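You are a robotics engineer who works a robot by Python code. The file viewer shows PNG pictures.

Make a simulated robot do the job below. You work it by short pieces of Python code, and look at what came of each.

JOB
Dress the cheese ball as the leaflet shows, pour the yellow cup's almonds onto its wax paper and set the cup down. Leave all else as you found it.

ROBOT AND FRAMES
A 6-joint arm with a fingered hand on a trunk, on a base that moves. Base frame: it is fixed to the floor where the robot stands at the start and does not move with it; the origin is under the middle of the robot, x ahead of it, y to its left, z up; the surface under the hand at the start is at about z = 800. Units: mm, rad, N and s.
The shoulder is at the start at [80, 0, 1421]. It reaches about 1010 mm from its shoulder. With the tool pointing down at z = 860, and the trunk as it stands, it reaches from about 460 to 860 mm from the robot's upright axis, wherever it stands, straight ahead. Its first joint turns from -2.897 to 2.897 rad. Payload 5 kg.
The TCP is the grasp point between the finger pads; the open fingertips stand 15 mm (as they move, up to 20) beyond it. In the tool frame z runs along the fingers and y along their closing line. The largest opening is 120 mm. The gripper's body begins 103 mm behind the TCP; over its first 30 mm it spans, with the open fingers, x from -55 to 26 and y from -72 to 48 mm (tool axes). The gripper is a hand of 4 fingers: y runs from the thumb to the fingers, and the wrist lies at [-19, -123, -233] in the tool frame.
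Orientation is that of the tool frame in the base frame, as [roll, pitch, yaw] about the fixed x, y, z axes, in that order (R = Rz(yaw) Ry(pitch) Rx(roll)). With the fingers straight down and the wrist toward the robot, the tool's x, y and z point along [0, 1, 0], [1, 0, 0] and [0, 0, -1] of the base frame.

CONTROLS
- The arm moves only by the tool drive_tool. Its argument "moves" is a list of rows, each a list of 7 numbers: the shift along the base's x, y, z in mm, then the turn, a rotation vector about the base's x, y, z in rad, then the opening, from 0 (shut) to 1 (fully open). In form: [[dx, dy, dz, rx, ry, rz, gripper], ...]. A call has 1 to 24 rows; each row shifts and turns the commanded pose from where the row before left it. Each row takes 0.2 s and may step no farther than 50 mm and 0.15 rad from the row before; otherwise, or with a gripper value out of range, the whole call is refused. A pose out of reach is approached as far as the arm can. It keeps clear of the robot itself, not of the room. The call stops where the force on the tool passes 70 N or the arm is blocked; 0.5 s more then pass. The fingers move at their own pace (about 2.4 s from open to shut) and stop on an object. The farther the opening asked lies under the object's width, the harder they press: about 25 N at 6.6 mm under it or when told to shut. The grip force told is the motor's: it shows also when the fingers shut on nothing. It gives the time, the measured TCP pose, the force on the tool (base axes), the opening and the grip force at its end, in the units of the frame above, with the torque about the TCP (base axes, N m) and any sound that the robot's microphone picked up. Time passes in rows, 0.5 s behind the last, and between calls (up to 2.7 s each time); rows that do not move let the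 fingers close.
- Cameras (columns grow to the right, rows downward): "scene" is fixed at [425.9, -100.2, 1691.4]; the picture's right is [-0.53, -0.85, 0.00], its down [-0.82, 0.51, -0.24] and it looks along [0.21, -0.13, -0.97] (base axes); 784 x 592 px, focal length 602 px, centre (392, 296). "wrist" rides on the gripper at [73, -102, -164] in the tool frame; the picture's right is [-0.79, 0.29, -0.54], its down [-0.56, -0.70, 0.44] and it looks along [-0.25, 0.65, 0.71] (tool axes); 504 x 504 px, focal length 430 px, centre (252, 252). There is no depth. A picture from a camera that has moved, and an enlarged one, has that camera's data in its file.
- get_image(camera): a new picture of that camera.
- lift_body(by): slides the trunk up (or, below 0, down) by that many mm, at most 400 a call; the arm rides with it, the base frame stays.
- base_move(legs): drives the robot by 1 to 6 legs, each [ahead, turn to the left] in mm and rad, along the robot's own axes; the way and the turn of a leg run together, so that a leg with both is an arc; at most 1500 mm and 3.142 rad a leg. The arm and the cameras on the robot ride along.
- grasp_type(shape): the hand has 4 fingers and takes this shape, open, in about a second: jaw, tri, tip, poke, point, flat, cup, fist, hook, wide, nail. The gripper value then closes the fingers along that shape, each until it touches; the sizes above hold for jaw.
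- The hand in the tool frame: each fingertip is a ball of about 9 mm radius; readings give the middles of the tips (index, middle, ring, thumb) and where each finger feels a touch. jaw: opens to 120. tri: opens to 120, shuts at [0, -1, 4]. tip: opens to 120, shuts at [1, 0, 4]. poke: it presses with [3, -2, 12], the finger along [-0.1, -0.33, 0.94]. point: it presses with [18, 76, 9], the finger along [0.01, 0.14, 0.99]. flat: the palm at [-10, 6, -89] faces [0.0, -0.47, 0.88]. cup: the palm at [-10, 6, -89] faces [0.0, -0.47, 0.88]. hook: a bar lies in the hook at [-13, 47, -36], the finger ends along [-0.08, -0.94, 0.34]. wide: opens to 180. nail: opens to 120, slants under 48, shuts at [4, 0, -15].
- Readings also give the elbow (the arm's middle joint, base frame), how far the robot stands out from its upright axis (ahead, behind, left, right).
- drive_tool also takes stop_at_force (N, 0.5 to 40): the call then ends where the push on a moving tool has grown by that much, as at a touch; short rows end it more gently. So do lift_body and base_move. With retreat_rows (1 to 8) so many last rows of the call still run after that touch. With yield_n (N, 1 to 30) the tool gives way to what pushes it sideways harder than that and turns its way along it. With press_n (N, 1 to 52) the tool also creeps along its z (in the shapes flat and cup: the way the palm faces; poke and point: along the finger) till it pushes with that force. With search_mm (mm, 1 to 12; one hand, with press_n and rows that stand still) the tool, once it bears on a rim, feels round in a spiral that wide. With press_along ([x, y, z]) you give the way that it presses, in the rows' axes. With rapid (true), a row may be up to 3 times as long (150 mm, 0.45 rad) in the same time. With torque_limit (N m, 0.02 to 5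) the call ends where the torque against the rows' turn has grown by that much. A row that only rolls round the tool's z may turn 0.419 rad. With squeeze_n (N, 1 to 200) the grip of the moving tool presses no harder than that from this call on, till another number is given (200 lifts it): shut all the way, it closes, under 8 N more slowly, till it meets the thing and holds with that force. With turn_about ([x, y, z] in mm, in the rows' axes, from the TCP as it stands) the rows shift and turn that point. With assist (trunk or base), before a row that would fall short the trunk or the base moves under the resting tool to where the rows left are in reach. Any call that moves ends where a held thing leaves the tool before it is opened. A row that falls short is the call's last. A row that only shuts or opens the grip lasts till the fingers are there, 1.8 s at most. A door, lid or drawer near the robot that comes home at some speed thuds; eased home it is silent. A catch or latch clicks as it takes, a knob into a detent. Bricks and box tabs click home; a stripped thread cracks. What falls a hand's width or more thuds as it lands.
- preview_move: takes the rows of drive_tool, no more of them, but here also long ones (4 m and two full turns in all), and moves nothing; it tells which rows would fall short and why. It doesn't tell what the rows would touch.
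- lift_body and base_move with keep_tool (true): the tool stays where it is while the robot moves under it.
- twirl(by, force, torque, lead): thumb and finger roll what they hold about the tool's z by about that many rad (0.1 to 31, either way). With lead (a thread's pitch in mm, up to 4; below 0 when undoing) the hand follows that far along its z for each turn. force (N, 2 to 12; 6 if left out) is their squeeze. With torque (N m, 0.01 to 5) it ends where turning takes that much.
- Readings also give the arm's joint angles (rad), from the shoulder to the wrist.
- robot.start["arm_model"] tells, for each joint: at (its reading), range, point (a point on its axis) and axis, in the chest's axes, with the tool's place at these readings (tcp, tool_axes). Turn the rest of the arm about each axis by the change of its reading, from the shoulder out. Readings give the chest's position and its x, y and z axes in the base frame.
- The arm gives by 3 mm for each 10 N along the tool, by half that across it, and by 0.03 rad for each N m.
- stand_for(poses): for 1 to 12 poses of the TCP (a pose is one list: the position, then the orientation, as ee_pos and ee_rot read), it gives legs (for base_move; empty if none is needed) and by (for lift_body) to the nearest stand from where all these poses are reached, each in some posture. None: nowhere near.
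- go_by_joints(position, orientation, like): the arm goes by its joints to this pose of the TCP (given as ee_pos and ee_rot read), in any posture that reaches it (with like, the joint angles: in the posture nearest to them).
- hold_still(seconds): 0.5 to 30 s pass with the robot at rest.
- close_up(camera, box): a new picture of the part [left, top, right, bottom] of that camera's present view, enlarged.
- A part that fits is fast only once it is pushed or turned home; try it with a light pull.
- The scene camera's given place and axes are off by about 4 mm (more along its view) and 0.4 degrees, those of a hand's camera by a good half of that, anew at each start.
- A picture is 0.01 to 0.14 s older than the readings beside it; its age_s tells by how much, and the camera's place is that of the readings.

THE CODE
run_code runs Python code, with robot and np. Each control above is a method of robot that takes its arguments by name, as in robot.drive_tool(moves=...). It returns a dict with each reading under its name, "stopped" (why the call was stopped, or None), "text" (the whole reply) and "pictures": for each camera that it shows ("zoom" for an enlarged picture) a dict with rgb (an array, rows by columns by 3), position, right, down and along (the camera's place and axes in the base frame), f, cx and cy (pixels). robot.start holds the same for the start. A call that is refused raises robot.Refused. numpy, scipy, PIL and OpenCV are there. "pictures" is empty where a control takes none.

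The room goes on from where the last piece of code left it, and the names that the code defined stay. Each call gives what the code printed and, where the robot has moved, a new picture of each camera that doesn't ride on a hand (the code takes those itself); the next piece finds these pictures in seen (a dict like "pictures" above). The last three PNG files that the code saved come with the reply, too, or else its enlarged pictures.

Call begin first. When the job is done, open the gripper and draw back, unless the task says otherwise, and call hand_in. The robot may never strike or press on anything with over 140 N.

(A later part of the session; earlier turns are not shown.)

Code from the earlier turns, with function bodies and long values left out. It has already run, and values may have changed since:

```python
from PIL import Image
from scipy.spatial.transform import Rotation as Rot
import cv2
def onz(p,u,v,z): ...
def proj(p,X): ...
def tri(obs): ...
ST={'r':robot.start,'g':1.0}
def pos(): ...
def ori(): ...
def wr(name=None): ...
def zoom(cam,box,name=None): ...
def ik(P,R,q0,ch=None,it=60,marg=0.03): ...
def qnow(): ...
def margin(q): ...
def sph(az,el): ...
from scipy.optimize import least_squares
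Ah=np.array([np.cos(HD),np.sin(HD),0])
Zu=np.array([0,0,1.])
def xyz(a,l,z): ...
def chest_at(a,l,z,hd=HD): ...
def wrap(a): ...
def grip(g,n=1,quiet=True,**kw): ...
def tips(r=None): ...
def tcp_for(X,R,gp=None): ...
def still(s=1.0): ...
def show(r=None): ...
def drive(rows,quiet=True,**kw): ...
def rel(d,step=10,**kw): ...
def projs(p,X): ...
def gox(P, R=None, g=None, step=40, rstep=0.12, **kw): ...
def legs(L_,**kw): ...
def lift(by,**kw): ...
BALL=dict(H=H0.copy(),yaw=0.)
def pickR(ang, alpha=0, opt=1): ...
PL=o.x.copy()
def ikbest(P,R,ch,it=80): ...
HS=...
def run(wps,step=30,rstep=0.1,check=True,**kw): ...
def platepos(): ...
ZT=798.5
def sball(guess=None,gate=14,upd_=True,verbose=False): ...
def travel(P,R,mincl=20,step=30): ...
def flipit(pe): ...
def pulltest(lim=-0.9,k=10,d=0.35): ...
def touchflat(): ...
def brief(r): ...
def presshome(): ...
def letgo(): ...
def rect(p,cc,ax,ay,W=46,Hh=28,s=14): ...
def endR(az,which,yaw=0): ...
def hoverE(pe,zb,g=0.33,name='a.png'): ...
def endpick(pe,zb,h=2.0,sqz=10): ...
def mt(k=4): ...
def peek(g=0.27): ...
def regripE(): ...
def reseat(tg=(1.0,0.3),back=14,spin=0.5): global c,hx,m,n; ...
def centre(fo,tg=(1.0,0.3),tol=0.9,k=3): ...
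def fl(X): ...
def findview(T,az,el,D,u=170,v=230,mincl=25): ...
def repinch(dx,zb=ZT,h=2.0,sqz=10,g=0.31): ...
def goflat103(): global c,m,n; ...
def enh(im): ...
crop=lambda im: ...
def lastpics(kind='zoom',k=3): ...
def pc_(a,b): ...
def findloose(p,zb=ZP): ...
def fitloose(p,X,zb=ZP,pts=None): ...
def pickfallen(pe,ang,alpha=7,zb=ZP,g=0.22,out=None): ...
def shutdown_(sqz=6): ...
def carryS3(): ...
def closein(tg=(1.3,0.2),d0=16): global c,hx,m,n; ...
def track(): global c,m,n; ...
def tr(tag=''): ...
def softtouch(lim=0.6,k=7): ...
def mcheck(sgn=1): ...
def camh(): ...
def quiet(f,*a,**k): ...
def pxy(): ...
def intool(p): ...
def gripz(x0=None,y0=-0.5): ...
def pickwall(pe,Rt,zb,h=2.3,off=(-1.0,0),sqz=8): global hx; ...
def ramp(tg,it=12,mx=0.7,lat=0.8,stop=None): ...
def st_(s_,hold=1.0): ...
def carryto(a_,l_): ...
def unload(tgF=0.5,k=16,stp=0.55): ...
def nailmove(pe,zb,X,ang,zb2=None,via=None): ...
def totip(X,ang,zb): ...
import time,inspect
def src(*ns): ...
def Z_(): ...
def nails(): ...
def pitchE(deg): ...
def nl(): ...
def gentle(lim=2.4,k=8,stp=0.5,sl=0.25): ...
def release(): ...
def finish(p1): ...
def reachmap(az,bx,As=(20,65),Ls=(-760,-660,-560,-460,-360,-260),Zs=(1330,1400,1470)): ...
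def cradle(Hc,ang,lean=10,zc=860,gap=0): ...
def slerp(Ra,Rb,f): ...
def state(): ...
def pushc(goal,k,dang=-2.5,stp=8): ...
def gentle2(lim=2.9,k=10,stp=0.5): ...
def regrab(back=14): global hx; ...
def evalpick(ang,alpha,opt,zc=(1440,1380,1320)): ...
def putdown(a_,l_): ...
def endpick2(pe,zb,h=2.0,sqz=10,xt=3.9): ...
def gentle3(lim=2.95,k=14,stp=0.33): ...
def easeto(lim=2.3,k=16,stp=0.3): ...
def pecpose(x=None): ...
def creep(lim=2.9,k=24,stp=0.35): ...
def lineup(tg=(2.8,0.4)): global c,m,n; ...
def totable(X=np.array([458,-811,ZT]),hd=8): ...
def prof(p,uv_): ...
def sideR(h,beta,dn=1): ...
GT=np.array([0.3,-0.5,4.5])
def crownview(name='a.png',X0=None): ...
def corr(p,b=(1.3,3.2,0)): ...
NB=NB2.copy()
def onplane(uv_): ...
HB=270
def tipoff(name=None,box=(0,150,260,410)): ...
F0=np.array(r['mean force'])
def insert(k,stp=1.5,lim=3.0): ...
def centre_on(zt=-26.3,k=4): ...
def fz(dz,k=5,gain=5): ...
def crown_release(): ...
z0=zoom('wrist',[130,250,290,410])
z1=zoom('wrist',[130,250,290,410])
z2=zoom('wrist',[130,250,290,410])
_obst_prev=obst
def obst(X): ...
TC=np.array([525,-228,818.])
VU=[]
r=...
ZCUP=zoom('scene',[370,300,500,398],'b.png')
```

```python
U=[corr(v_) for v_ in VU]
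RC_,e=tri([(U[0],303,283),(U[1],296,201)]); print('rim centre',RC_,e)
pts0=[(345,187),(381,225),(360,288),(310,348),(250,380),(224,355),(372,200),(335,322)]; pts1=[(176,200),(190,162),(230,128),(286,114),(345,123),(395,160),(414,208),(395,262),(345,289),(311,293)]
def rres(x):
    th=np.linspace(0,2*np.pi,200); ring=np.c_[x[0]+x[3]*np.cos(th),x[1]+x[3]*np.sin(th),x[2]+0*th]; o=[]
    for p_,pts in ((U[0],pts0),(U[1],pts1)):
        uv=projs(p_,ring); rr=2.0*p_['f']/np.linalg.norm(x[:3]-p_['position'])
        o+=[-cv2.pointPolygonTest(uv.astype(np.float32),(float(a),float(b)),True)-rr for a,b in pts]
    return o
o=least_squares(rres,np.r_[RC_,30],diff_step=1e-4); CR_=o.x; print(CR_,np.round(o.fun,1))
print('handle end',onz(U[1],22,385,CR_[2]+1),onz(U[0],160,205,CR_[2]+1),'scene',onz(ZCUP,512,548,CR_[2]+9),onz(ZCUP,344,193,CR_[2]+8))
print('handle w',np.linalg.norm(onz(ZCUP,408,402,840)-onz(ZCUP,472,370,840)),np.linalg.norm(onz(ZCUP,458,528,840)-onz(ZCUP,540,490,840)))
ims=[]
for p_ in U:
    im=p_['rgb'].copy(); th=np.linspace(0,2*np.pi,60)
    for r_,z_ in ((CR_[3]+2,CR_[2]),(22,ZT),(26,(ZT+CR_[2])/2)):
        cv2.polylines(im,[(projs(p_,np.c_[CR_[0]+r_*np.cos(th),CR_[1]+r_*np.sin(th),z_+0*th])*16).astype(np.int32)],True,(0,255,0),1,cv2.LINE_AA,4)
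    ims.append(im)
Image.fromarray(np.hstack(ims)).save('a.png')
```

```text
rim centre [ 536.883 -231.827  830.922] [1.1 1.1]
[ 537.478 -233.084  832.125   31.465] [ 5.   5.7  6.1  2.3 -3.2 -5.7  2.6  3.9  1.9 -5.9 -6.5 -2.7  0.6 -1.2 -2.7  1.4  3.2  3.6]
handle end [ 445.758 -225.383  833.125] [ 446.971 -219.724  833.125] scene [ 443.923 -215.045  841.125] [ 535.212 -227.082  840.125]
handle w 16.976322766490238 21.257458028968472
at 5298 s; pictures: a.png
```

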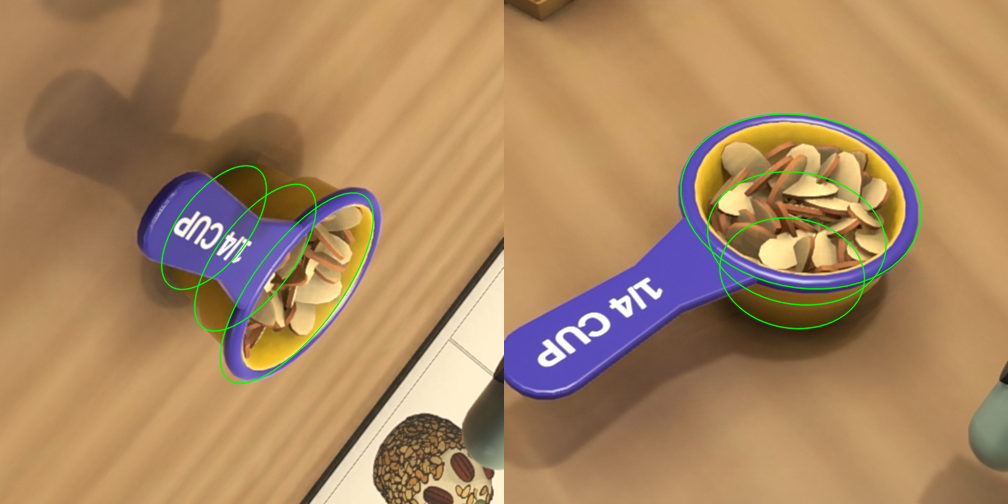

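```python
print(sball(),platepos())
CUPC=np.array([537.2,-232.3,ZT]); HDL=173.
th=np.linspace(0,2*np.pi,16,endpoint=False)
CUPP=np.vstack([np.c_[30.5*np.cos(th),30.5*np.sin(th),33.5+0*th,2+0*th],np.c_[21*np.cos(th),21*np.sin(th),1.5+0*th,1.5+0*th],[[r_*np.cos(np.radians(HDL)),r_*np.sin(np.radians(HDL)),34,10] for r_ in (45,62,82)]])
HT=np.vstack([HS,[[0,36,4.5,9.5],[0,-37,4,9.5],[2,46,-12,11],[0,-42,-17,11],[-11,-4,-55,10],[-33,-9,-65,10],[-14,5,-42,11],[-37,2,-46,11],[-40,10,-110,20],[5,10,-110,24]]])
PROF=np.array([[0,809],[93,809],[120,830],[127,835],[127,800]],float)
def vclear(X,rad):
    Hh=BALL['H']; r_=np.linalg.norm(X[:,:2]-PL[:2],axis=1); p=np.c_[r_,X[:,2]]; dm=np.full(len(X),1e9)
    for a,b in zip(PROF[:-1],PROF[1:]):
        tt=np.clip((p-a)@(b-a)/((b-a)@(b-a)),0,1); dm=np.minimum(dm,np.linalg.norm(p-a-tt[:,None]*(b-a),axis=1))
    dm*=np.where((r_<127)&(X[:,2]<np.interp(r_,PROF[:4,0],PROF[:4,1])),-1,1)
    rb=np.linalg.norm(X[:,:2]-Hh[:2],axis=1); db=np.hypot(rb,X[:,2]-np.clip(X[:,2],830,882))-57
    dc=np.hypot(np.maximum(rb-37,0),np.maximum(np.maximum(X[:,2]-1020,935-X[:,2]),0))
    a=X@Ah; l=X@np.cross(Zu,Ah); dt=np.hypot(np.maximum(449-a,0),np.maximum(X[:,2]-799,0))
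    du=np.hypot(np.maximum(np.linalg.norm(X[:,:2]-xyz(957,-441,0)[:2],axis=1)-50,0),np.maximum(X[:,2]-975,0))
    dl=np.hypot(np.maximum(858+(np.minimum(X[:,2],1100)-800)*0.22-a,0),np.hypot(np.maximum(-295-l,0),np.maximum(X[:,2]-1100,0)))
    dk=np.hypot(np.maximum(np.linalg.norm(X[:,:2]-NB[:2],axis=1)-50,0),np.maximum(X[:,2]-843,0))
    return np.array([(dm-rad).min(),(np.minimum(db,dc)-rad).min(),(np.minimum(np.minimum(dt,du),np.minimum(dl,dk))-rad).min()])
def pickpose(hx_,lean,opt):
    R=pickR(hx_,lean,opt); return tcp_for(CUPC+[0,0,19.5],R,GT),R
def pourpose(P0,R0,psi,uaz,spot,zl,theta):
    # psi: heading of the pouring lip on the cup as it stands now; uaz: heading of the pour in the room
    lip=CUPC+sph(psi,0)*30+[0,0,34]; Q=Rot.from_rotvec(np.cross(Zu,sph(uaz,0))*np.radians(theta))*Rot.from_euler('z',uaz-psi,degrees=True)
    L=np.r_[spot,zl]; return L+Q.apply(P0-lip),Q*R0,L+Q.apply(CUPC+CUPP[:,:3]-lip),L
def zlip(theta,zl): return zl+max(0,(60-theta))/60*max(0,858-zl)
cands=[]; t0=time.time()
spots=[PL[:2]+sph(a_,0)[:2]*r_ for a_,r_ in ((341,48),(10,52),(40,60),(312,52))]
for opt,lean in ((1,40),(1,52),(-1,30)):
  for dphi in (-45,-20,0,20,45,135,180,225):
    hx_=(HDL+dphi+(0 if opt==1 else 180))%360; P0,R0=pickpose(hx_,lean,opt); X=P0+R0.apply(HT[:,:3])
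    if vclear(X,HT[:,3]).min()<7: continue
    if (np.linalg.norm(X[:,None]-(CUPC+CUPP[-3:,:3]),axis=2)-HT[:,3:]-10).min()<3: continue
    back=HDL+dphi
    for dpsi in (-50,-25,0,25,50):
        psi=back+180+dpsi
        if abs(np.degrees(wrap(np.radians(psi-HDL))))<70: continue
        for si,spot in enumerate(spots):
            for uaz in range(0,360,20):
                sp=spot-sph(uaz,0)[:2]*10; cl=np.full(3,99.); fall=99
                for theta in (35,60,85,110,128):
                    P,R,CP,L=pourpose(P0,R0,psi,uaz,sp,zlip(theta,842),theta); X=P+R.apply(HT[:,:3])
                    cl=np.minimum(cl,vclear(np.vstack([X,CP]),np.r_[HT[:,3],CUPP[:,3]]))
                    if cl.min()<8: break
                    d=X-(L+sph(uaz,0)*8); fall=min(fall,(np.hypot(np.linalg.norm(d[:,:2],axis=1),np.maximum(d[:,2]-8,0))-HT[:,3]).min())
                if cl.min()>=8: cands.append((cl.min(),opt,lean,hx_,psi%360,si,uaz,cl.round(),round(fall)))
print(len(cands),time.time()-t0); cands.sort(key=lambda c_:-c_[0])
for c_ in cands[:25]: print(c_)
```

```text
(array([ 471.6, -528.7,  934. ,    3.6]), np.int64(736)) [ 511.1 -541.3]
0 4.4532389640808105
at 5298 s; pictures: 6114_zoom.png, 6115_zoom.png
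```

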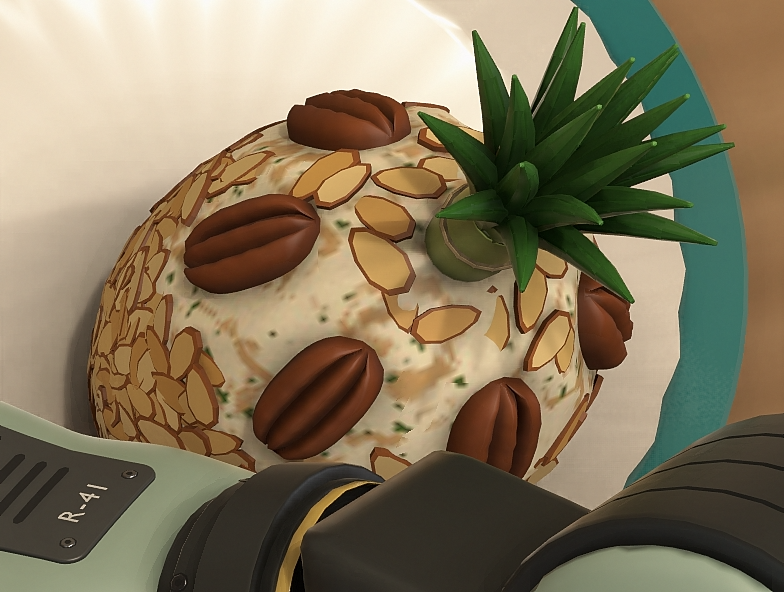

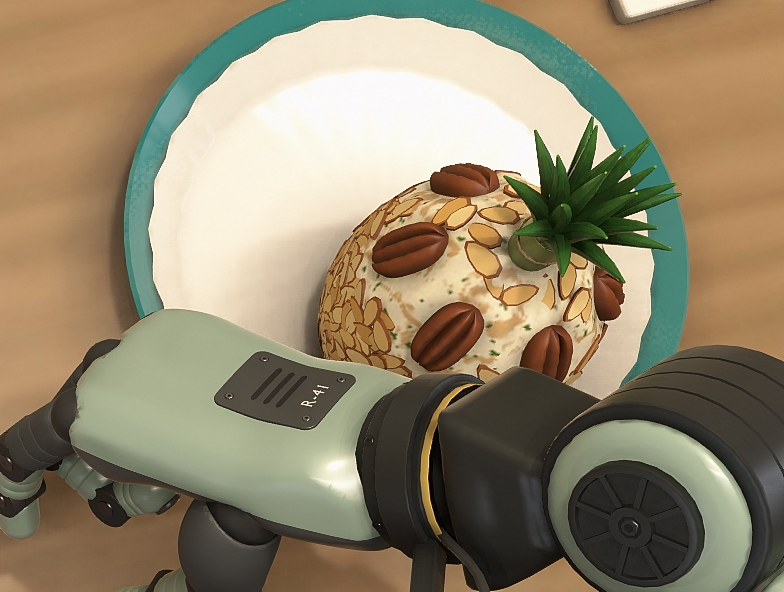

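```python
cands=[]; t0=time.time()
spots=[PL[:2]+sph(a_,0)[:2]*r_ for a_,r_ in ((341,55),(10,58),(40,64),(312,58),(341,68),(10,68))]
RAD=np.r_[HT[:,3],CUPP[:,3]]
for opt,lean in ((1,45),(1,60),(-1,30)):
  for dphi in (-40,0,40,140,180,220):
    hx_=(HDL+dphi+(0 if opt==1 else 180))%360; P0,R0=pickpose(hx_,lean,opt); X=P0+R0.apply(HT[:,:3])
    c0=vclear(X,HT[:,3]).min(); c1=(np.linalg.norm(X[:,None]-(CUPC+CUPP[-3:,:3]),axis=2)-HT[:,3:]-10).min()
    if c0<6 or c1<1: print('skip',opt,lean,dphi,round(c0),round(c1)); continue
    back=HDL+dphi; best=[]
    for dpsi in (-90,-65,-40,-20,0,20,40,65,90):
        psi=back+180+dpsi
        if abs(np.degrees(wrap(np.radians(psi-HDL))))<65: continue
        for si,spot in enumerate(spots):
            for uaz in range(0,360,20):
                sp=spot-sph(uaz,0)[:2]*8
                for zl in (845,857,870):
                    cl=np.full(3,99.); fall=99
                    for theta in (125,100,75,50):
                        P,R,CP,L=pourpose(P0,R0,psi,uaz,sp,zlip(theta,zl),theta); X=P+R.apply(HT[:,:3])
                        cl=np.minimum(cl,vclear(np.vstack([X,CP]),RAD))
                        if cl.min()<8: break
                        d=X-(L+sph(uaz,0)*8); fall=min(fall,(np.hypot(np.linalg.norm(d[:,:2],axis=1),np.maximum(d[:,2]-8,0))-HT[:,3]).min())
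                    if cl.min()>=8: best.append((zl,round(cl.min()),opt,lean,hx_,dpsi,psi%360,si,uaz,tuple(cl.round()),round(fall))); break
                    if cl.min()<-20: break
    best.sort(key=lambda c_:(c_[0],-c_[1])); cands+=best; print(opt,lean,dphi,len(best),best[:2])
print(time.time()-t0)
```

```text
skip 1 45 -40 10 0
1 45 0 7 [(857, 10, 1, 45, 173.0, 20, 13.0, 4, 260, (np.float64(11.0), np.float64(10.0), np.float64(40.0)), 29), (870, 12, 1, 45, 173.0, 20, 13.0, 4, 240, (np.float64(17.0), np.float64(12.0), np.float64(53.0)), 29)]
skip 1 45 40 10 -1
1 45 140 0 []
1 45 180 0 []
1 45 220 0 []
skip 1 60 -40 10 -8
1 60 0 21 [(857, 16, 1, 60, 173.0, 40, 33.0, 4, 240, (np.float64(16.0), np.float64(18.0), np.float64(43.0)), 23), (857, 13, 1, 60, 173.0, 40, 33.0, 5, 260, (np.float64(13.0), np.float64(15.0), np.float64(43.0)), 23)]
skip 1 60 40 -11 -9
1 60 140 0 []
1 60 180 4 [(857, 11, 1, 60, 353.0, 65, 238.0, 5, 200, (np.float64(11.0), np.float64(11.0), np.float64(22.0)), 13), (870, 12, 1, 60, 353.0, 65, 238.0, 4, 180, (np.float64(16.0), np.float64(12.0), np.float64(35.0)), 13)]
skip 1 60 220 -28 19
skip -1 30 -40 9 -6
skip -1 30 0 9 -9
-1 30 40 7 [(870, 11, -1, 30, 33.0, -40, 353.0, 4, 60, (np.float64(11.0), np.float64(19.0), np.float64(38.0)), 23), (870, 11, -1, 30, 33.0, -40, 353.0, 5, 80, (np.float64(11.0), np.float64(17.0), np.float64(38.0)), 23)]
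-1 30 140 0 []
-1 30 180 0 []
-1 30 220 0 []
6.206438779830933
at 5298 s; pictures: none, as the robot has not moved
```

```python
THS=(40,60,80,100,115,128); cands=[]; t0=time.time()
for lean in (50,58,66):
  P0,R0=pickpose(HDL,lean,1)
  for dpsi in (30,45,60,75):
    psi=HDL+180+dpsi
    for saz in (10,25,40,55,70):
      for sr in (58,66,74):
        spot=PL[:2]+sph(saz,0)[:2]*sr
        for du in (-130,-115,-100,-85):
            uaz=saz+du; zs=[]
            for theta in THS:
                for zl in range(835,880,4):
                    P,R,CP,L=pourpose(P0,R0,psi,uaz,spot,zl,theta); cl=vclear(np.vstack([P+R.apply(HT[:,:3]),CP]),RAD)
                    if cl[0]>=9 and cl[2]>=15: break
                if cl[1]<14 or zl>875: zs=None; break
                zs.append(zl)
            if zs: cands.append((np.mean(zs[1:5]),lean,dpsi,saz,sr,uaz,zs))
print(len(cands),time.time()-t0); cands.sort(key=lambda c_:c_[0])
for sr in (58,66,74):
    for c_ in [c_ for c_ in cands if c_[4]==sr][:8]: print(c_)
```

```text
19 4.66884970664978
(np.float64(838.0), 66, 30, 10, 74, -90, [851, 843, 839, 835, 835, 851])
(np.float64(840.0), 58, 30, 10, 74, -90, [851, 843, 839, 835, 843, 855])
(np.float64(841.0), 50, 30, 10, 74, -105, [851, 843, 839, 835, 847, 867])
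(np.float64(841.0), 50, 30, 10, 74, -90, [851, 843, 839, 835, 847, 859])
(np.float64(845.0), 66, 45, 10, 74, -120, [855, 851, 847, 843, 839, 859])
(np.float64(846.0), 66, 45, 10, 74, -105, [859, 851, 847, 843, 843, 851])
(np.float64(846.0), 66, 45, 25, 74, -90, [859, 851, 847, 843, 843, 851])
(np.float64(848.0), 58, 45, 10, 74, -120, [855, 851, 847, 843, 851, 867])
at 5298 s; pictures: none, as the robot has not moved
```

```python
HT2=np.vstack([HS,[[0,18,4.5,9.5],[0,-19,4,9.5],[2,30,-12,11],[0,-27,-17,11],[-11,-4,-55,10],[-33,-9,-65,10],[-14,5,-42,11],[-37,2,-46,11],[-40,10,-110,20],[5,10,-110,24]]])
RAD=np.r_[HT2[:,3],CUPP[:,3]]
def pickH(lean,rg=53):
    R=pickR(HDL,lean,1); return tcp_for(CUPC+sph(HDL,0)*rg+[0,0,33.5],R,GT),R
THS=(35,55,75,95,112,128); cands=[]; t0=time.time()
for lean in (55,68):
  P0,R0=pickH(lean)
  for dpsi in (-40,-20,0,20,40,60):
    psi=HDL+180+dpsi
    for saz in (-50,-20,10,30,50,70):
      for sr in (55,65,75):
        spot=PL[:2]+sph(saz,0)[:2]*sr
        for du in list(range(-165,-59,21))+list(range(60,181,20)):
            uaz=saz+du; zs=[]; cb=99
            for theta in THS:
                for zl in range(827,872,5):
                    P,R,CP,L=pourpose(P0,R0,psi,uaz,spot,zl,theta); cl=vclear(np.vstack([P+R.apply(HT2[:,:3]),CP]),RAD)
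                    if cl[0]>=9 and cl[2]>=15: break
                cb=min(cb,cl[1])
                if cl[1]<12 or zl>866: zs=None; break
                zs.append(zl)
            if zs: cands.append((round(np.mean(zs[1:5])),lean,dpsi,saz,sr,uaz%360,round(cb),zs))
print(len(cands),time.time()-t0); cands.sort(key=lambda c_:c_[0])
from collections import Counter
print(Counter((c_[3],c_[4]) for c_ in cands))
for sr in (55,65,75):
    for c_ in sorted([c_ for c_ in cands if c_[4]==sr],key=lambda c_:c_[0]-c_[6]*0.5)[:8]: print(c_)
```

```text
61 16.996299505233765
Counter({(-50, 75): 14, (-20, 75): 14, (10, 75): 10, (-20, 65): 9, (30, 75): 6, (-50, 65): 4, (10, 65): 4})
(828, 55, 20, -20, 65, 259, 16, [842, 832, 827, 827, 827, 827])
(828, 55, 40, -20, 65, 259, 16, [842, 832, 827, 827, 827, 827])
(828, 55, 60, -20, 65, 259, 16, [842, 832, 827, 827, 827, 842])
(828, 68, 20, -20, 65, 259, 16, [842, 832, 827, 827, 827, 827])
(828, 68, 40, -20, 65, 259, 16, [842, 832, 827, 827, 827, 827])
(828, 55, 20, -20, 65, 238, 15, [842, 832, 827, 827, 827, 827])
(828, 55, 40, -20, 65, 238, 15, [842, 832, 827, 827, 827, 827])
(828, 68, 20, -20, 65, 238, 15, [842, 832, 827, 827, 827, 827])
(828, 55, 20, -20, 75, 259, 26, [842, 832, 827, 827, 827, 827])
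(828, 55, 40, -20, 75, 259, 26, [842, 832, 827, 827, 827, 827])
(828, 68, 20, -20, 75, 259, 26, [842, 832, 827, 827, 827, 827])
(828, 68, 40, -20, 75, 259, 26, [842, 832, 827, 827, 827, 827])
(828, 55, 20, -50, 75, 229, 23, [842, 832, 827, 827, 827, 827])
(828, 55, 40, -50, 75, 229, 23, [842, 832, 827, 827, 827, 827])
(828, 68, 20, -50, 75, 229, 23, [842, 832, 827, 827, 827, 827])
(830, 55, 20, -20, 75, 238, 25, [847, 837, 827, 827, 827, 827])
at 5298 s; pictures: none, as the robot has not moved
```

```python
def ikpour(cd,ch,grip_=pickH):
    _,lean,dpsi,saz,sr,uaz,cb,zs=cd; P0,R0=grip_(lean); psi=HDL+180+dpsi; spot=PL[:2]+sph(saz,0)[:2]*sr; q=None; mg=9; qs=[]; fc=99
    for theta in (60,45,30,15,0,60,75,90,105,118,128):
        zl=np.interp(theta,(0,)+THS,[zs[0]+25]+list(zs)); P,R,CP,L=pourpose(P0,R0,psi,uaz,spot,zl+4,theta)
        if theta==60:
            if not qs: q60=ikbest(P,R,ch,it=60)
            q=q60
            if q is None: return -1,None,0
        else:
            qn,ok=ik(P,R,q,ch,it=60)
            if not ok or np.abs(qn-q).max()>0.9: return -1,theta,0
            q=qn
        mg=min(mg,margin(q),q[3]-0.25); qs.append(q.round(2))
    return mg,qs,fc
res=[]; t0=time.time()
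for cd in cands:
    for a_,l_,z_ in ((65,-398,1480),(65,-398,1400),(65,-300,1480),(65,-520,1480),(65,-520,1400)):
        mg,qs,fc=ikpour(cd,chest_at(a_,l_,z_))
        if mg>0: res.append((round(mg,2),cd,(a_,l_,z_),qs))
print(len(res),time.time()-t0); res.sort(key=lambda x:-x[0])
for x in res[:14]: print(x[:3])
```

```text
7 24.012042999267578
(0.31, (828, 55, 20, -50, 75, 250, 18, [842, 832, 827, 827, 827, 827]), (65, -398, 1400))
(np.float64(0.28), (828, 68, 20, -20, 65, 259, 16, [842, 832, 827, 827, 827, 827]), (65, -398, 1400))
(0.26, (832, 68, 20, 30, 75, 267, 15, [852, 842, 832, 827, 827, 827]), (65, -398, 1400))
(np.float64(0.18), (828, 55, 20, 10, 65, 268, 14, [842, 832, 827, 827, 827, 827]), (65, -520, 1400))
(np.float64(0.14), (828, 68, 20, -20, 75, 259, 26, [842, 832, 827, 827, 827, 827]), (65, -398, 1400))
(np.float64(0.13), (828, 68, 20, 10, 65, 268, 14, [842, 832, 827, 827, 827, 827]), (65, -398, 1400))
(np.float64(0.08), (832, 55, 20, 30, 75, 267, 15, [852, 842, 832, 827, 827, 827]), (65, -520, 1400))
at 5298 s; pictures: none, as the robot has not moved
```

```python
for lean in (60,68):
    P0,R0=pickH(lean)
    for a_,z_ in ((61,1480),(61,1400),(61,1320),(-40,1400),(-40,1320),(-120,1400)):
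        ch=chest_at(a_,-398,z_); q=ikbest(P0,R0,ch); print(lean,a_,z_,None if q is None else (round(margin(q),2),q.round(2),vclear(P0+R0.apply(HT2[:,:3]),HT2[:,3]).round()))
for x in res[:3]:
    print(x[1]); 
    for q in x[3]: print('   ',q)
print(qnow(),ST['r']['chest position'])
```

```text
60 61 1480 (0.92, array([-0.66, -0.23,  0.  ,  1.6 ,  0.77, -0.3 , -2.07]), array([138., 178.,  24.]))
60 61 1400 (0.7, array([-0.66, -0.27,  0.  ,  1.87,  0.45, -0.49, -1.73]), array([138., 178.,  24.]))
60 61 1320 (0.47, array([-0.66, -0.26,  0.  ,  2.1 ,  0.32, -0.71, -1.57]), array([138., 178.,  24.]))
60 -40 1400 (0.89, array([-0.48, -0.06,  0.  ,  1.68,  0.68, -0.6 , -1.99]), array([138., 178.,  24.]))
60 -40 1320 (0.67, array([-0.48, -0.05,  0.  ,  1.9 ,  0.52, -0.79, -1.79]), array([138., 178.,  24.]))
60 -120 1400 (0.87, array([-0.39,  0.12,  0.  ,  1.47,  0.8 , -0.64, -2.14]), array([138., 178.,  24.]))
68 61 1480 (0.14, array([-0.69, -0.24,  0.  ,  1.51,  1.48, -0.15, -2.86]), array([139., 184.,  24.]))
68 61 1400 (0.76, array([-0.69, -0.3 ,  0.  ,  1.8 ,  0.56, -0.29, -1.92]), array([139., 184.,  24.]))
68 61 1320 (0.52, array([-0.69, -0.31,  0.  ,  2.05,  0.32, -0.5 , -1.66]), array([139., 184.,  24.]))
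68 -40 1400 (0.72, array([-0.5 , -0.09,  0.  ,  1.62,  0.89, -0.43, -2.28]), array([139., 184.,  24.]))
68 -40 1320 (0.7, array([-0.5 , -0.1 ,  0.  ,  1.86,  0.61, -0.61, -1.96]), array([139., 184.,  24.]))
68 -120 1400 (0.56, array([-0.4 ,  0.09,  0.  ,  1.42,  1.02, -0.5 , -2.44]), array([139., 184.,  24.]))
(828, 55, 20, -50, 75, 250, 18, [842, 832, 827, 827, 827, 827])
    [ 0.    0.43  0.    1.61 -0.03 -1.69  0.26]
    [-0.15  0.45  0.    1.55 -0.33 -1.69  0.29]
    [-0.29  0.49  0.    1.4  -0.61 -1.68  0.34]
    [-0.4   0.55  0.    1.17 -0.86 -1.66  0.42]
    [-0.47  0.65  0.    0.81 -1.08 -1.64  0.56]
    [ 0.    0.43  0.    1.61 -0.03 -1.69  0.26]
    [ 0.17  0.43  0.    1.58  0.27 -1.67  0.22]
    [ 0.32  0.44  0.    1.47  0.56 -1.64  0.17]
    [ 0.44  0.48  0.    1.26  0.83 -1.6   0.07]
    [ 0.52  0.55  0.    0.97  1.03 -1.58 -0.07]
    [ 0.56  0.67  0.    0.6   1.18 -1.57 -0.25]
(828, 68, 20, -20, 65, 259, 16, [842, 832, 827, 827, 827, 827])
    [-0.16  0.46  0.    1.56 -0.21 -1.71  0.1 ]
    [-0.31  0.47  0.    1.48 -0.51 -1.68  0.15]
    [-0.43  0.5   0.    1.3  -0.78 -1.65  0.23]
    [-0.53  0.57  0.    1.03 -1.02 -1.63  0.35]
    [-0.58  0.72  0.    0.53 -1.23 -1.62  0.59]
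    [-0.16  0.46  0.    1.56 -0.21 -1.71  0.1 ]
    [ 0.01  0.47  0.    1.56  0.09 -1.72  0.07]
    [ 0.16  0.49  0.    1.47  0.38 -1.7   0.03]
    [ 0.3   0.54  0.    1.28  0.65 -1.67 -0.04]
    [ 0.39  0.61  0.    1.01  0.86 -1.64 -0.15]
    [ 0.44  0.71  0.    0.67  1.   -1.61 -0.31]
(832, 68, 20, 30, 75, 267, 15, [852, 842, 832, 827, 827, 827])
    [-0.26  0.44  0.    1.62 -0.21 -1.74  0.07]
    [-0.42  0.45  0.    1.55 -0.5  -1.71  0.1 ]
    [-0.55  0.47  0.    1.39 -0.78 -1.68  0.17]
    [-0.64  0.51  0.    1.15 -1.02 -1.65  0.28]
    [-0.7   0.61  0.    0.77 -1.25 -1.64  0.46]
    [-0.26  0.44  0.    1.62 -0.21 -1.74  0.07]
    [-0.1   0.45  0.    1.6   0.1  -1.74  0.04]
    [ 0.06  0.48  0.    1.49  0.39 -1.73  0.  ]
    [ 0.19  0.53  0.    1.28  0.66 -1.7  -0.07]
    [ 0.28  0.61  0.    1.01  0.86 -1.67 -0.18]
    [ 0.33  0.72  0.    0.66  0.99 -1.63 -0.33]
[-0.23  -0.068  0.     1.754  0.475 -1.173 -0.258] [-52.7, -398.9, 1483.2]
at 5298 s; pictures: none, as the robot has not moved
```

```python
LEAN=64; P0,R0=pickH(LEAN)
run([(np.array([455,-300,930.]),None)],step=15); r=legs([[-100,0]],keep_tool=True); lift(1400-ST['r']['chest position'][2],keep_tool=True)
grip(0.36)
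wps=[(np.array([450,-250,925.]),pickR(150,15,1)),(P0+[-15,0,60],R0),(P0+[0,0,28],R0)]
run(wps,step=14,rstep=0.07); lift(1340-ST['r']['chest position'][2],keep_tool=True); r=gox(P0+[0,0,22],R0,step=5); r=still(0.6); show(); print(qnow())
def cupview(name='a.png'):
    z=zoom('wrist',[110,160,370,420]); zs=zoom('scene',[370,300,500,398]); im=zs['rgb'].copy()
    ti,tt=tips()
    for v in (ti,tt):
        uv=proj(zs,pos()+ori().apply(v)); cv2.circle(im,(int(uv[0]),int(uv[1])),4,(255,0,0),1)
    Image.fromarray(np.hstack([np.vstack([z['rgb'],np.zeros((88,504,3),np.uint8)]),im])).save(name); return z,zs
zw,zs_=cupview()
```

```text
wp [ 455. -300.  930.] ok True margin 0.58 minJ2 -0.08 jump 0.06 (52, 'palm2', 'top') [-0.31 -0.08  0.    1.98  0.41 -1.33 -0.09]
base [ -36.76  -396.974    0.   ] -17.074142294898532 None
chest z 1401.2 None
 wp [ 450. -250.  925.] ok True margin 0.47 minJ2 0.20 jump 0.08 (95, 'iDIP', 'cup') [-0.43  0.2   0.    1.93  0.36 -1.52 -0.91]
 wp [ 466. -225.  894.] ok True margin 0.56 minJ2 -0.12 jump 0.17 (59, 'iDIP', 'cup') [-0.51 -0.12  0.    1.87  0.59 -0.64 -1.9 ]
 wp [ 481. -225.  862.] ok True margin 0.76 minJ2 -0.11 jump 0.06 (26, 'iDIP', 'cup') [-0.5  -0.09  0.    1.74  0.68 -0.57 -2.01]
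chest z 1341.8 None
[481.7, -224.7, 855.5] F [-0.08, 0.0, -0.11] op 43.1 gf 0.0 (array([-0.1, 29.9,  5.7]), array([  0.2, -32.1,   2.8])) touch None None
[-0.503 -0.079  0.     1.89   0.56  -0.703 -1.871]
at 5314 s; pictures: scene, a.png
```

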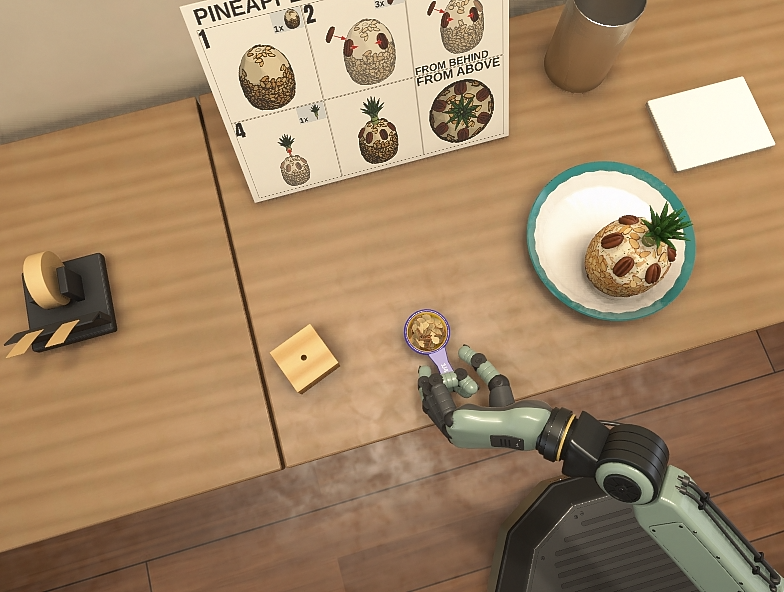

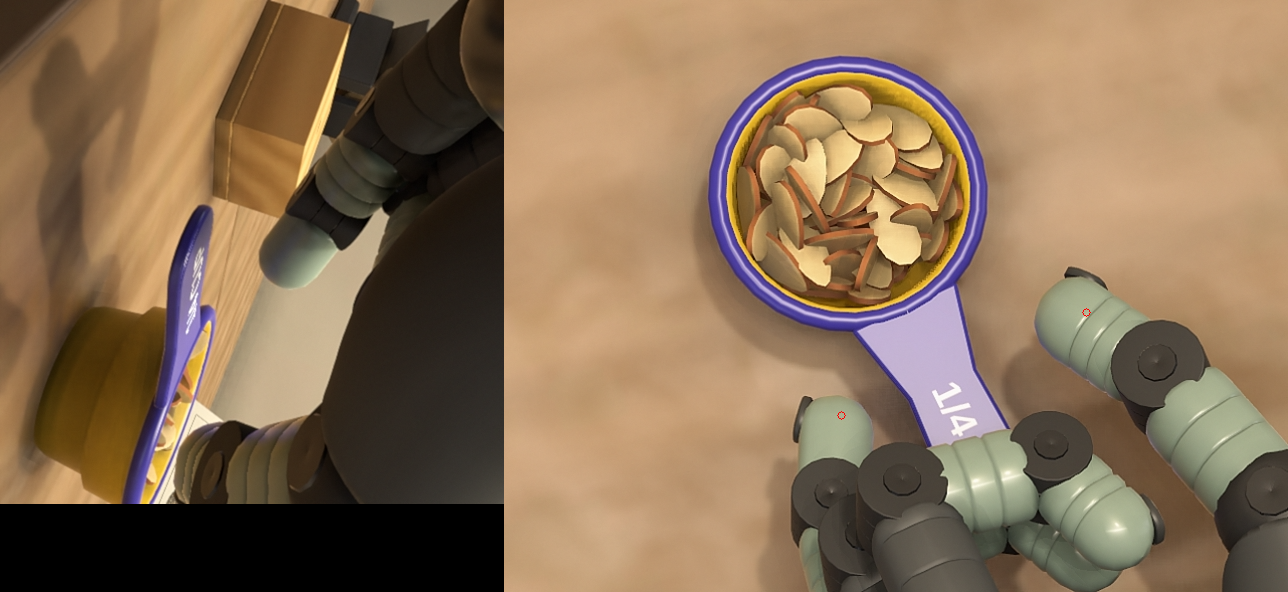

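```python
zc2=corr(zw); sc=dict(ZCUP)
print('waist L',tri([(U[1],128,270),(U[0],217,278),(ZCUP,408,402)]),tri([(U[1],128,270),(U[0],217,278)]))
print('waist R',tri([(U[1],172,309),(U[0],261,217),(ZCUP,472,370)]),tri([(U[1],172,309),(U[0],261,217)]))
print('end',tri([(U[0],158,203),(zc2,203,206)]))
im=zoom('wrist',[170,240,280,410]); q2=corr(im); I=im['rgb'].copy()
for r_ in (33,43,53,63,73,83,92):
    for z_ in (832,836,840):
        X_=np.r_[CUPC[:2],z_]+sph(HDL,0)*r_+sph(HDL+90,0)*(8.5 if r_>50 else 11); uv=proj(q2,X_); cv2.circle(I,(int(uv[0]),int(uv[1])),2,(255,0,0) if z_==832 else (0,255,0),-1)
Image.fromarray(I).save('a.png')
```

```text
waist L (array([ 483.53 , -222.411,  835.426]), array([ 1.9, 10.5,  8.9])) (array([ 477.08 , -228.299,  841.405]), array([4.6, 4.6]))
waist R (array([ 486.868, -226.314,  830.259]), array([ 6.4, 11.3,  5.7])) (array([ 494.247, -222.387,  824.147]), array([7.9, 7.9]))
end (array([ 443.307, -218.954,  834.836]), array([0.1, 0.1]))
at 5314 s; pictures: a.png
```

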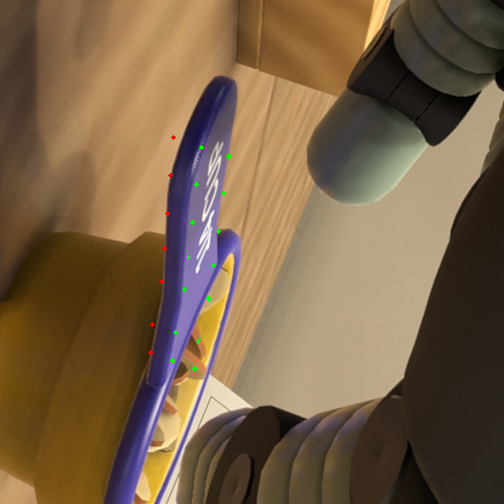

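```python
XH=np.r_[CUPC[:2],833.2]+sph(HDL,0)*53
r=gox(tcp_for(XH+[0,0,4],R0,GT),R0,step=3); r=gox(tcp_for(XH,R0,GT),R0,step=1); r=still(0.6)
for i in range(2):
    e=XH-(pos()+ori().apply(GT)); print(e)
    if abs(e[2])<0.7: break
    r=gox(ST['C']+e*0.8,step=1); r=still(0.6)
r=grip(0.22,n=4); r=still(0.5); show(); zw,zs_=cupview(); zoom('wrist',[180,260,300,400],'b.png')
```

```text
[ 0.166 -0.389  1.742]
[ 0.166 -0.189 -0.558]
[480.6, -224.7, 836.0] F [0.04, 0.45, 0.22] op 27.2 gf 0.0 (array([ 1.1, 21.4,  4.4]), array([  0.3, -24.3,   2.2])) touch None None
at 5321 s; pictures: scene, a.png, b.png
```

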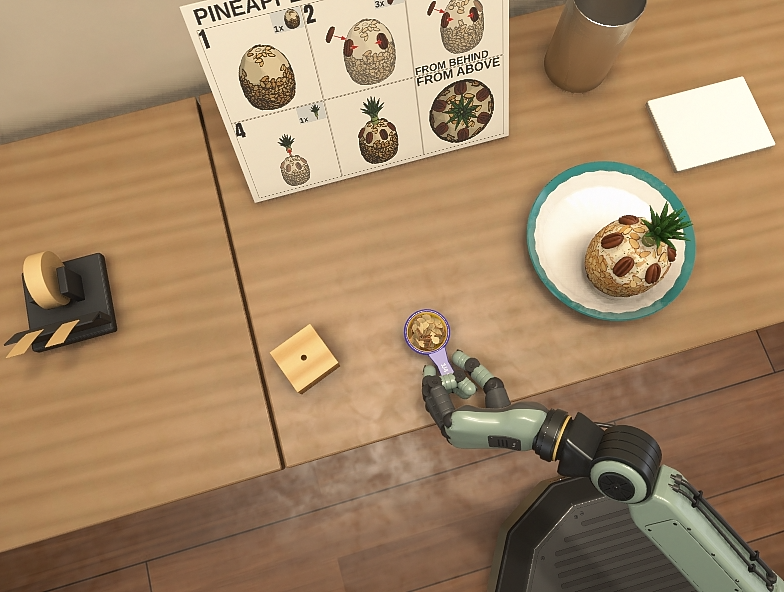

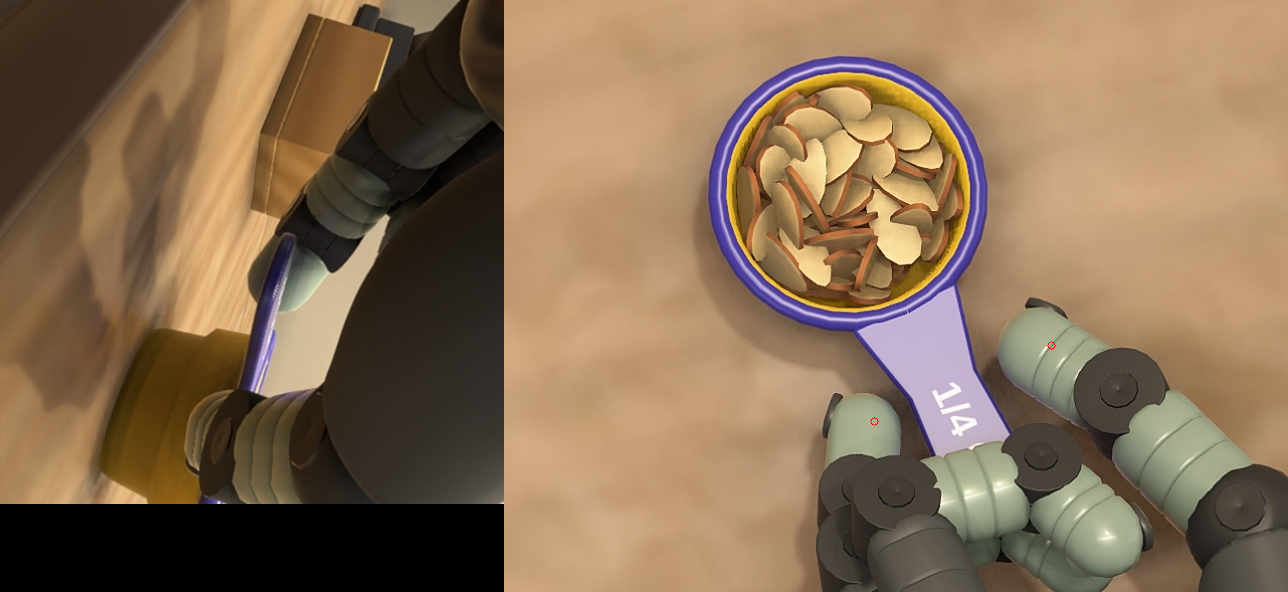

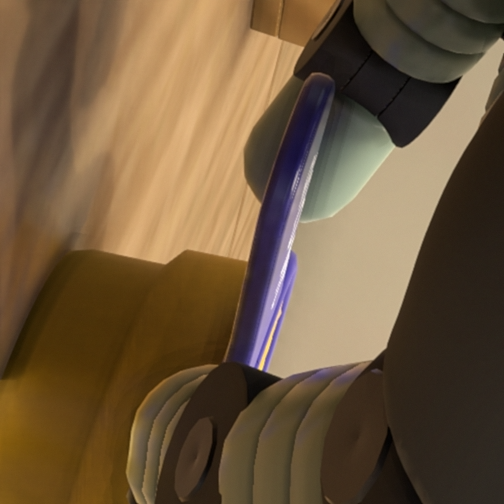

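```python
r=drive([[0,0,0,0,0,0,0]]*6,squeeze_n=5); r=still(0.5); show()
r=drive([[0,0,0,0,0,0,0]]*4,squeeze_n=12); r=drive([[0,0,0,0,0,0,0]]*4,squeeze_n=20); r=still(0.6); show(); z0=zoom('wrist',[110,200,330,450])
r=drive([[0,0,1.0,0,0,0,0]]*8); r=still(1.5); show(); z1=zoom('wrist',[110,200,330,450])
Image.fromarray(np.hstack([z0['rgb'],z1['rgb']])).save('b.png'); zs_=zoom('scene',[370,300,500,398],'a.png'); print(ST['r']['moment'])
```

```text
[480.6, -224.7, 836.0] F [-0.06, 0.18, 0.07] op 21.3 gf 5.1 (array([ 2.3, 17.4,  4.9]), array([ -0.5, -21.4,   3.5])) touch [[1.0, 11.8, 4.2], None, None, [0.0, -13.6, 3.7]] None
[480.5, -224.6, 836.1] F [-0.4, 0.28, 0.03] op 18.6 gf 19.7 (array([ 2.4, 17.7,  4.9]), array([  0. , -19.6,   3.3])) touch [[2.1, 11.5, 4.9], None, None, [0.1, -11.8, 3.4]] None
[481.8, -226.3, 843.6] F [-0.08, 0.17, -0.65] op 18.6 gf 20.2 (array([ 2.4, 17.7,  4.9]), array([  0. , -19.6,   3.3])) touch [[2.7, 11.6, 5.7], None, None, [0.4, -12.4, 4.1]] None
[0.01, 0.0, 0.05]
at 5329 s; pictures: scene, b.png, a.png
```

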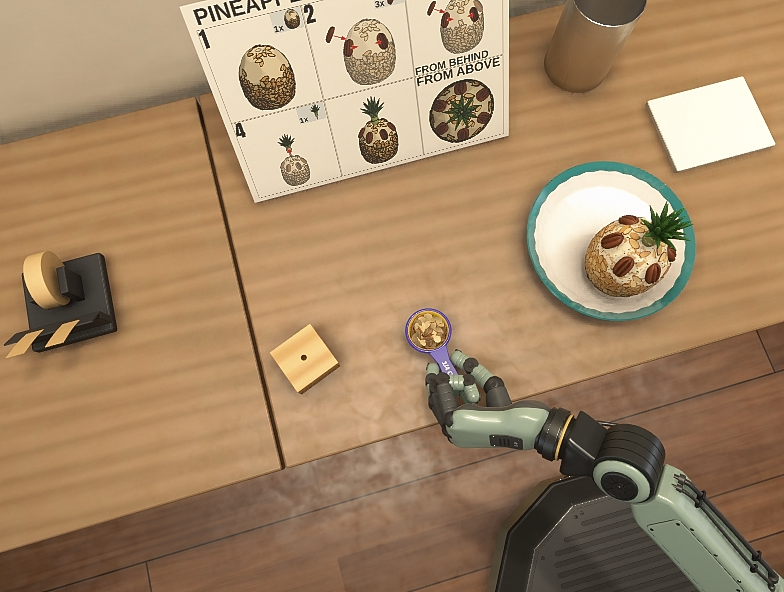

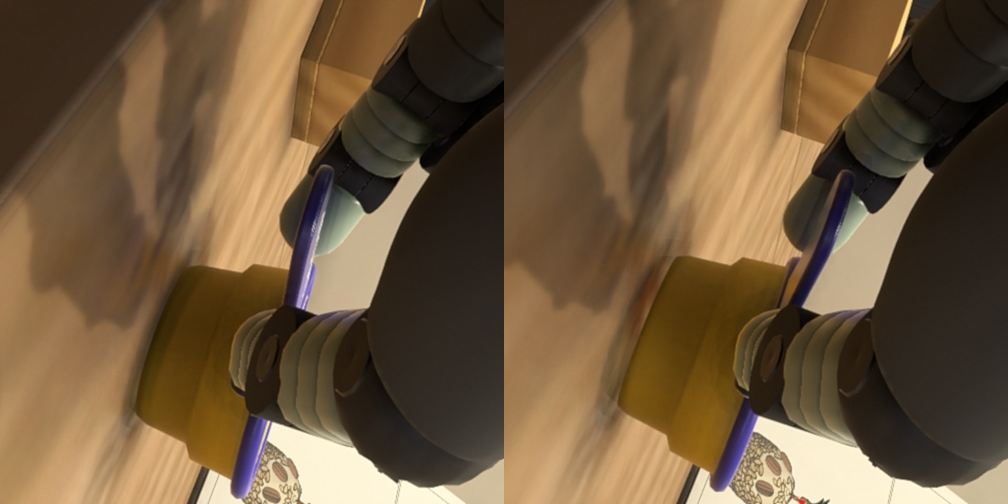

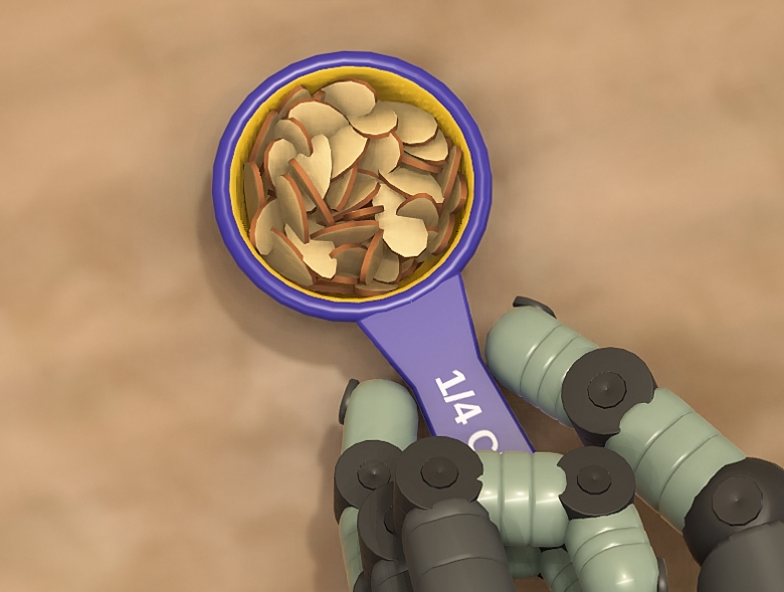

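```python
r=drive([[-0.1,0.15,-0.8,0,0,0,0]]*9); r=still(0.8); show()
for s_ in (10,4,1.5): r=drive([[0,0,0,0,0,0,0]]*3,squeeze_n=s_)
r=drive([[0,0,0,0,0,0,0.25]]*4); r=drive([[0,0,0,0,0,0,0.36]]*3); r=rel([0,0,22],step=3); r=still(0.5); zw,zs_=cupview()
RAD=np.r_[HT[:,3],CUPP[:,3]]; THS=(35,55,75,95,112,126); cands=[]; t0=time.time()
def pickB(lean):
    R=pickR(HDL,lean,1); return tcp_for(CUPC+sph(HDL,0)*2+[0,0,22],R,GT),R
for lean in (58,66,74):
  P0,R0=pickB(lean)
  for dpsi in (10,20,30,40):
    psi=HDL+180+dpsi
    for saz in (-35,-20,-5,10,25,40):
      for sr in (70,77,84):
        spot=PL[:2]+sph(saz,0)[:2]*sr
        for du in (-135,-122,-110,-98,-85):
            uaz=saz+du; zs=[]; cb=99
            for theta in THS:
                for zl in range(833,875,4):
                    P,R,CP,L=pourpose(P0,R0,psi,uaz,spot,zl,theta); cl=vclear(np.vstack([P+R.apply(HT[:,:3]),CP]),RAD)
                    if cl[0]>=9 and cl[2]>=15: break
                cb=min(cb,cl[1])
                if cl[1]<12 or zl>870: zs=None; break
                zs.append(zl)
            if zs: cands.append((round(np.mean(zs[1:5])),lean,dpsi,saz,sr,uaz%360,round(cb),zs))
print(len(cands),time.time()-t0)
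res=[]
for cd in cands:
    for a_,l_,z_ in ((62,-398,1430),(62,-398,1380),(62,-398,1330)):
        mg,qs,fc=ikpour(cd,chest_at(a_,l_,z_),pickB)
        if mg>0: res.append((round(mg,2),cd,(a_,l_,z_),qs))
    if time.time()-t0>150: break
print(len(res),time.time()-t0); res.sort(key=lambda x:-x[0])
for x in res[:25]: print(x[:3])
```

```text
[479.9, -224.4, 835.5] F [-0.26, -0.03, -0.05] op 18.5 gf 19.7 (array([ 2.4, 17.7,  4.9]), array([  1.4, -20.3,   2.5])) touch [[2.0, 11.9, 4.8], None, None, [0.5, -12.8, 4.1]] None
368 15.165764570236206
196 128.61280369758606
(0.54, (835, 66, 10, -5, 84, 257, 14, [853, 841, 833, 833, 833, 837]), (62, -398, 1430))
(np.float64(0.52), (835, 66, 10, -20, 84, 255, 16, [849, 841, 833, 833, 833, 837]), (62, -398, 1430))
(0.49, (835, 58, 10, -20, 84, 255, 14, [849, 841, 833, 833, 833, 845]), (62, -398, 1380))
(0.48, (835, 58, 10, -5, 84, 257, 15, [853, 841, 833, 833, 833, 845]), (62, -398, 1380))
(0.48, (835, 66, 10, -20, 84, 255, 16, [849, 841, 833, 833, 833, 837]), (62, -398, 1380))
(0.48, (835, 66, 10, -5, 84, 257, 14, [853, 841, 833, 833, 833, 837]), (62, -398, 1380))
(0.47, (835, 74, 10, -20, 84, 255, 17, [849, 841, 833, 833, 833, 833]), (62, -398, 1380))
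(np.float64(0.46), (835, 58, 10, -5, 84, 257, 15, [853, 841, 833, 833, 833, 845]), (62, -398, 1430))
(0.46, (835, 74, 10, -5, 84, 257, 16, [853, 841, 833, 833, 833, 833]), (62, -398, 1380))
(np.float64(0.45), (835, 58, 10, -20, 84, 255, 14, [849, 841, 833, 833, 833, 845]), (62, -398, 1430))
(0.43, (835, 66, 10, -5, 84, 270, 14, [849, 841, 833, 833, 833, 837]), (62, -398, 1380))
(0.43, (835, 74, 10, -5, 84, 270, 14, [849, 841, 833, 833, 833, 833]), (62, -398, 1380))
(0.42, (835, 66, 10, 10, 84, 272, 14, [853, 841, 833, 833, 833, 837]), (62, -398, 1380))
(np.float64(0.42), (835, 74, 10, 10, 84, 272, 14, [853, 841, 833, 833, 833, 833]), (62, -398, 1430))
(0.42, (835, 74, 10, 10, 84, 272, 14, [853, 841, 833, 833, 833, 833]), (62, -398, 1380))
(0.37, (835, 58, 10, -35, 84, 240, 15, [849, 841, 833, 833, 833, 845]), (62, -398, 1380))
(0.37, (835, 58, 10, -20, 84, 242, 12, [853, 841, 833, 833, 833, 845]), (62, -398, 1380))
(0.37, (835, 58, 10, -20, 84, 255, 14, [849, 841, 833, 833, 833, 845]), (62, -398, 1330))
(np.float64(0.37), (835, 74, 10, -5, 84, 270, 14, [849, 841, 833, 833, 833, 833]), (62, -398, 1430))
(0.36, (835, 58, 10, -5, 84, 257, 15, [853, 841, 833, 833, 833, 845]), (62, -398, 1330))
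(0.36, (838, 58, 20, -20, 84, 255, 25, [853, 845, 837, 833, 837, 849]), (62, -398, 1380))
(0.35, (836, 58, 20, -20, 77, 255, 17, [849, 841, 833, 833, 837, 853]), (62, -398, 1380))
(0.35, (837, 58, 20, -5, 77, 257, 17, [849, 841, 837, 833, 837, 849]), (62, -398, 1380))
(0.35, (839, 58, 20, -5, 84, 257, 23, [853, 845, 841, 833, 837, 853]), (62, -398, 1380))
(0.35, (835, 66, 10, -20, 84, 255, 16, [849, 841, 833, 833, 833, 837]), (62, -398, 1330))
at 5341 s; pictures: scene, a.png
```

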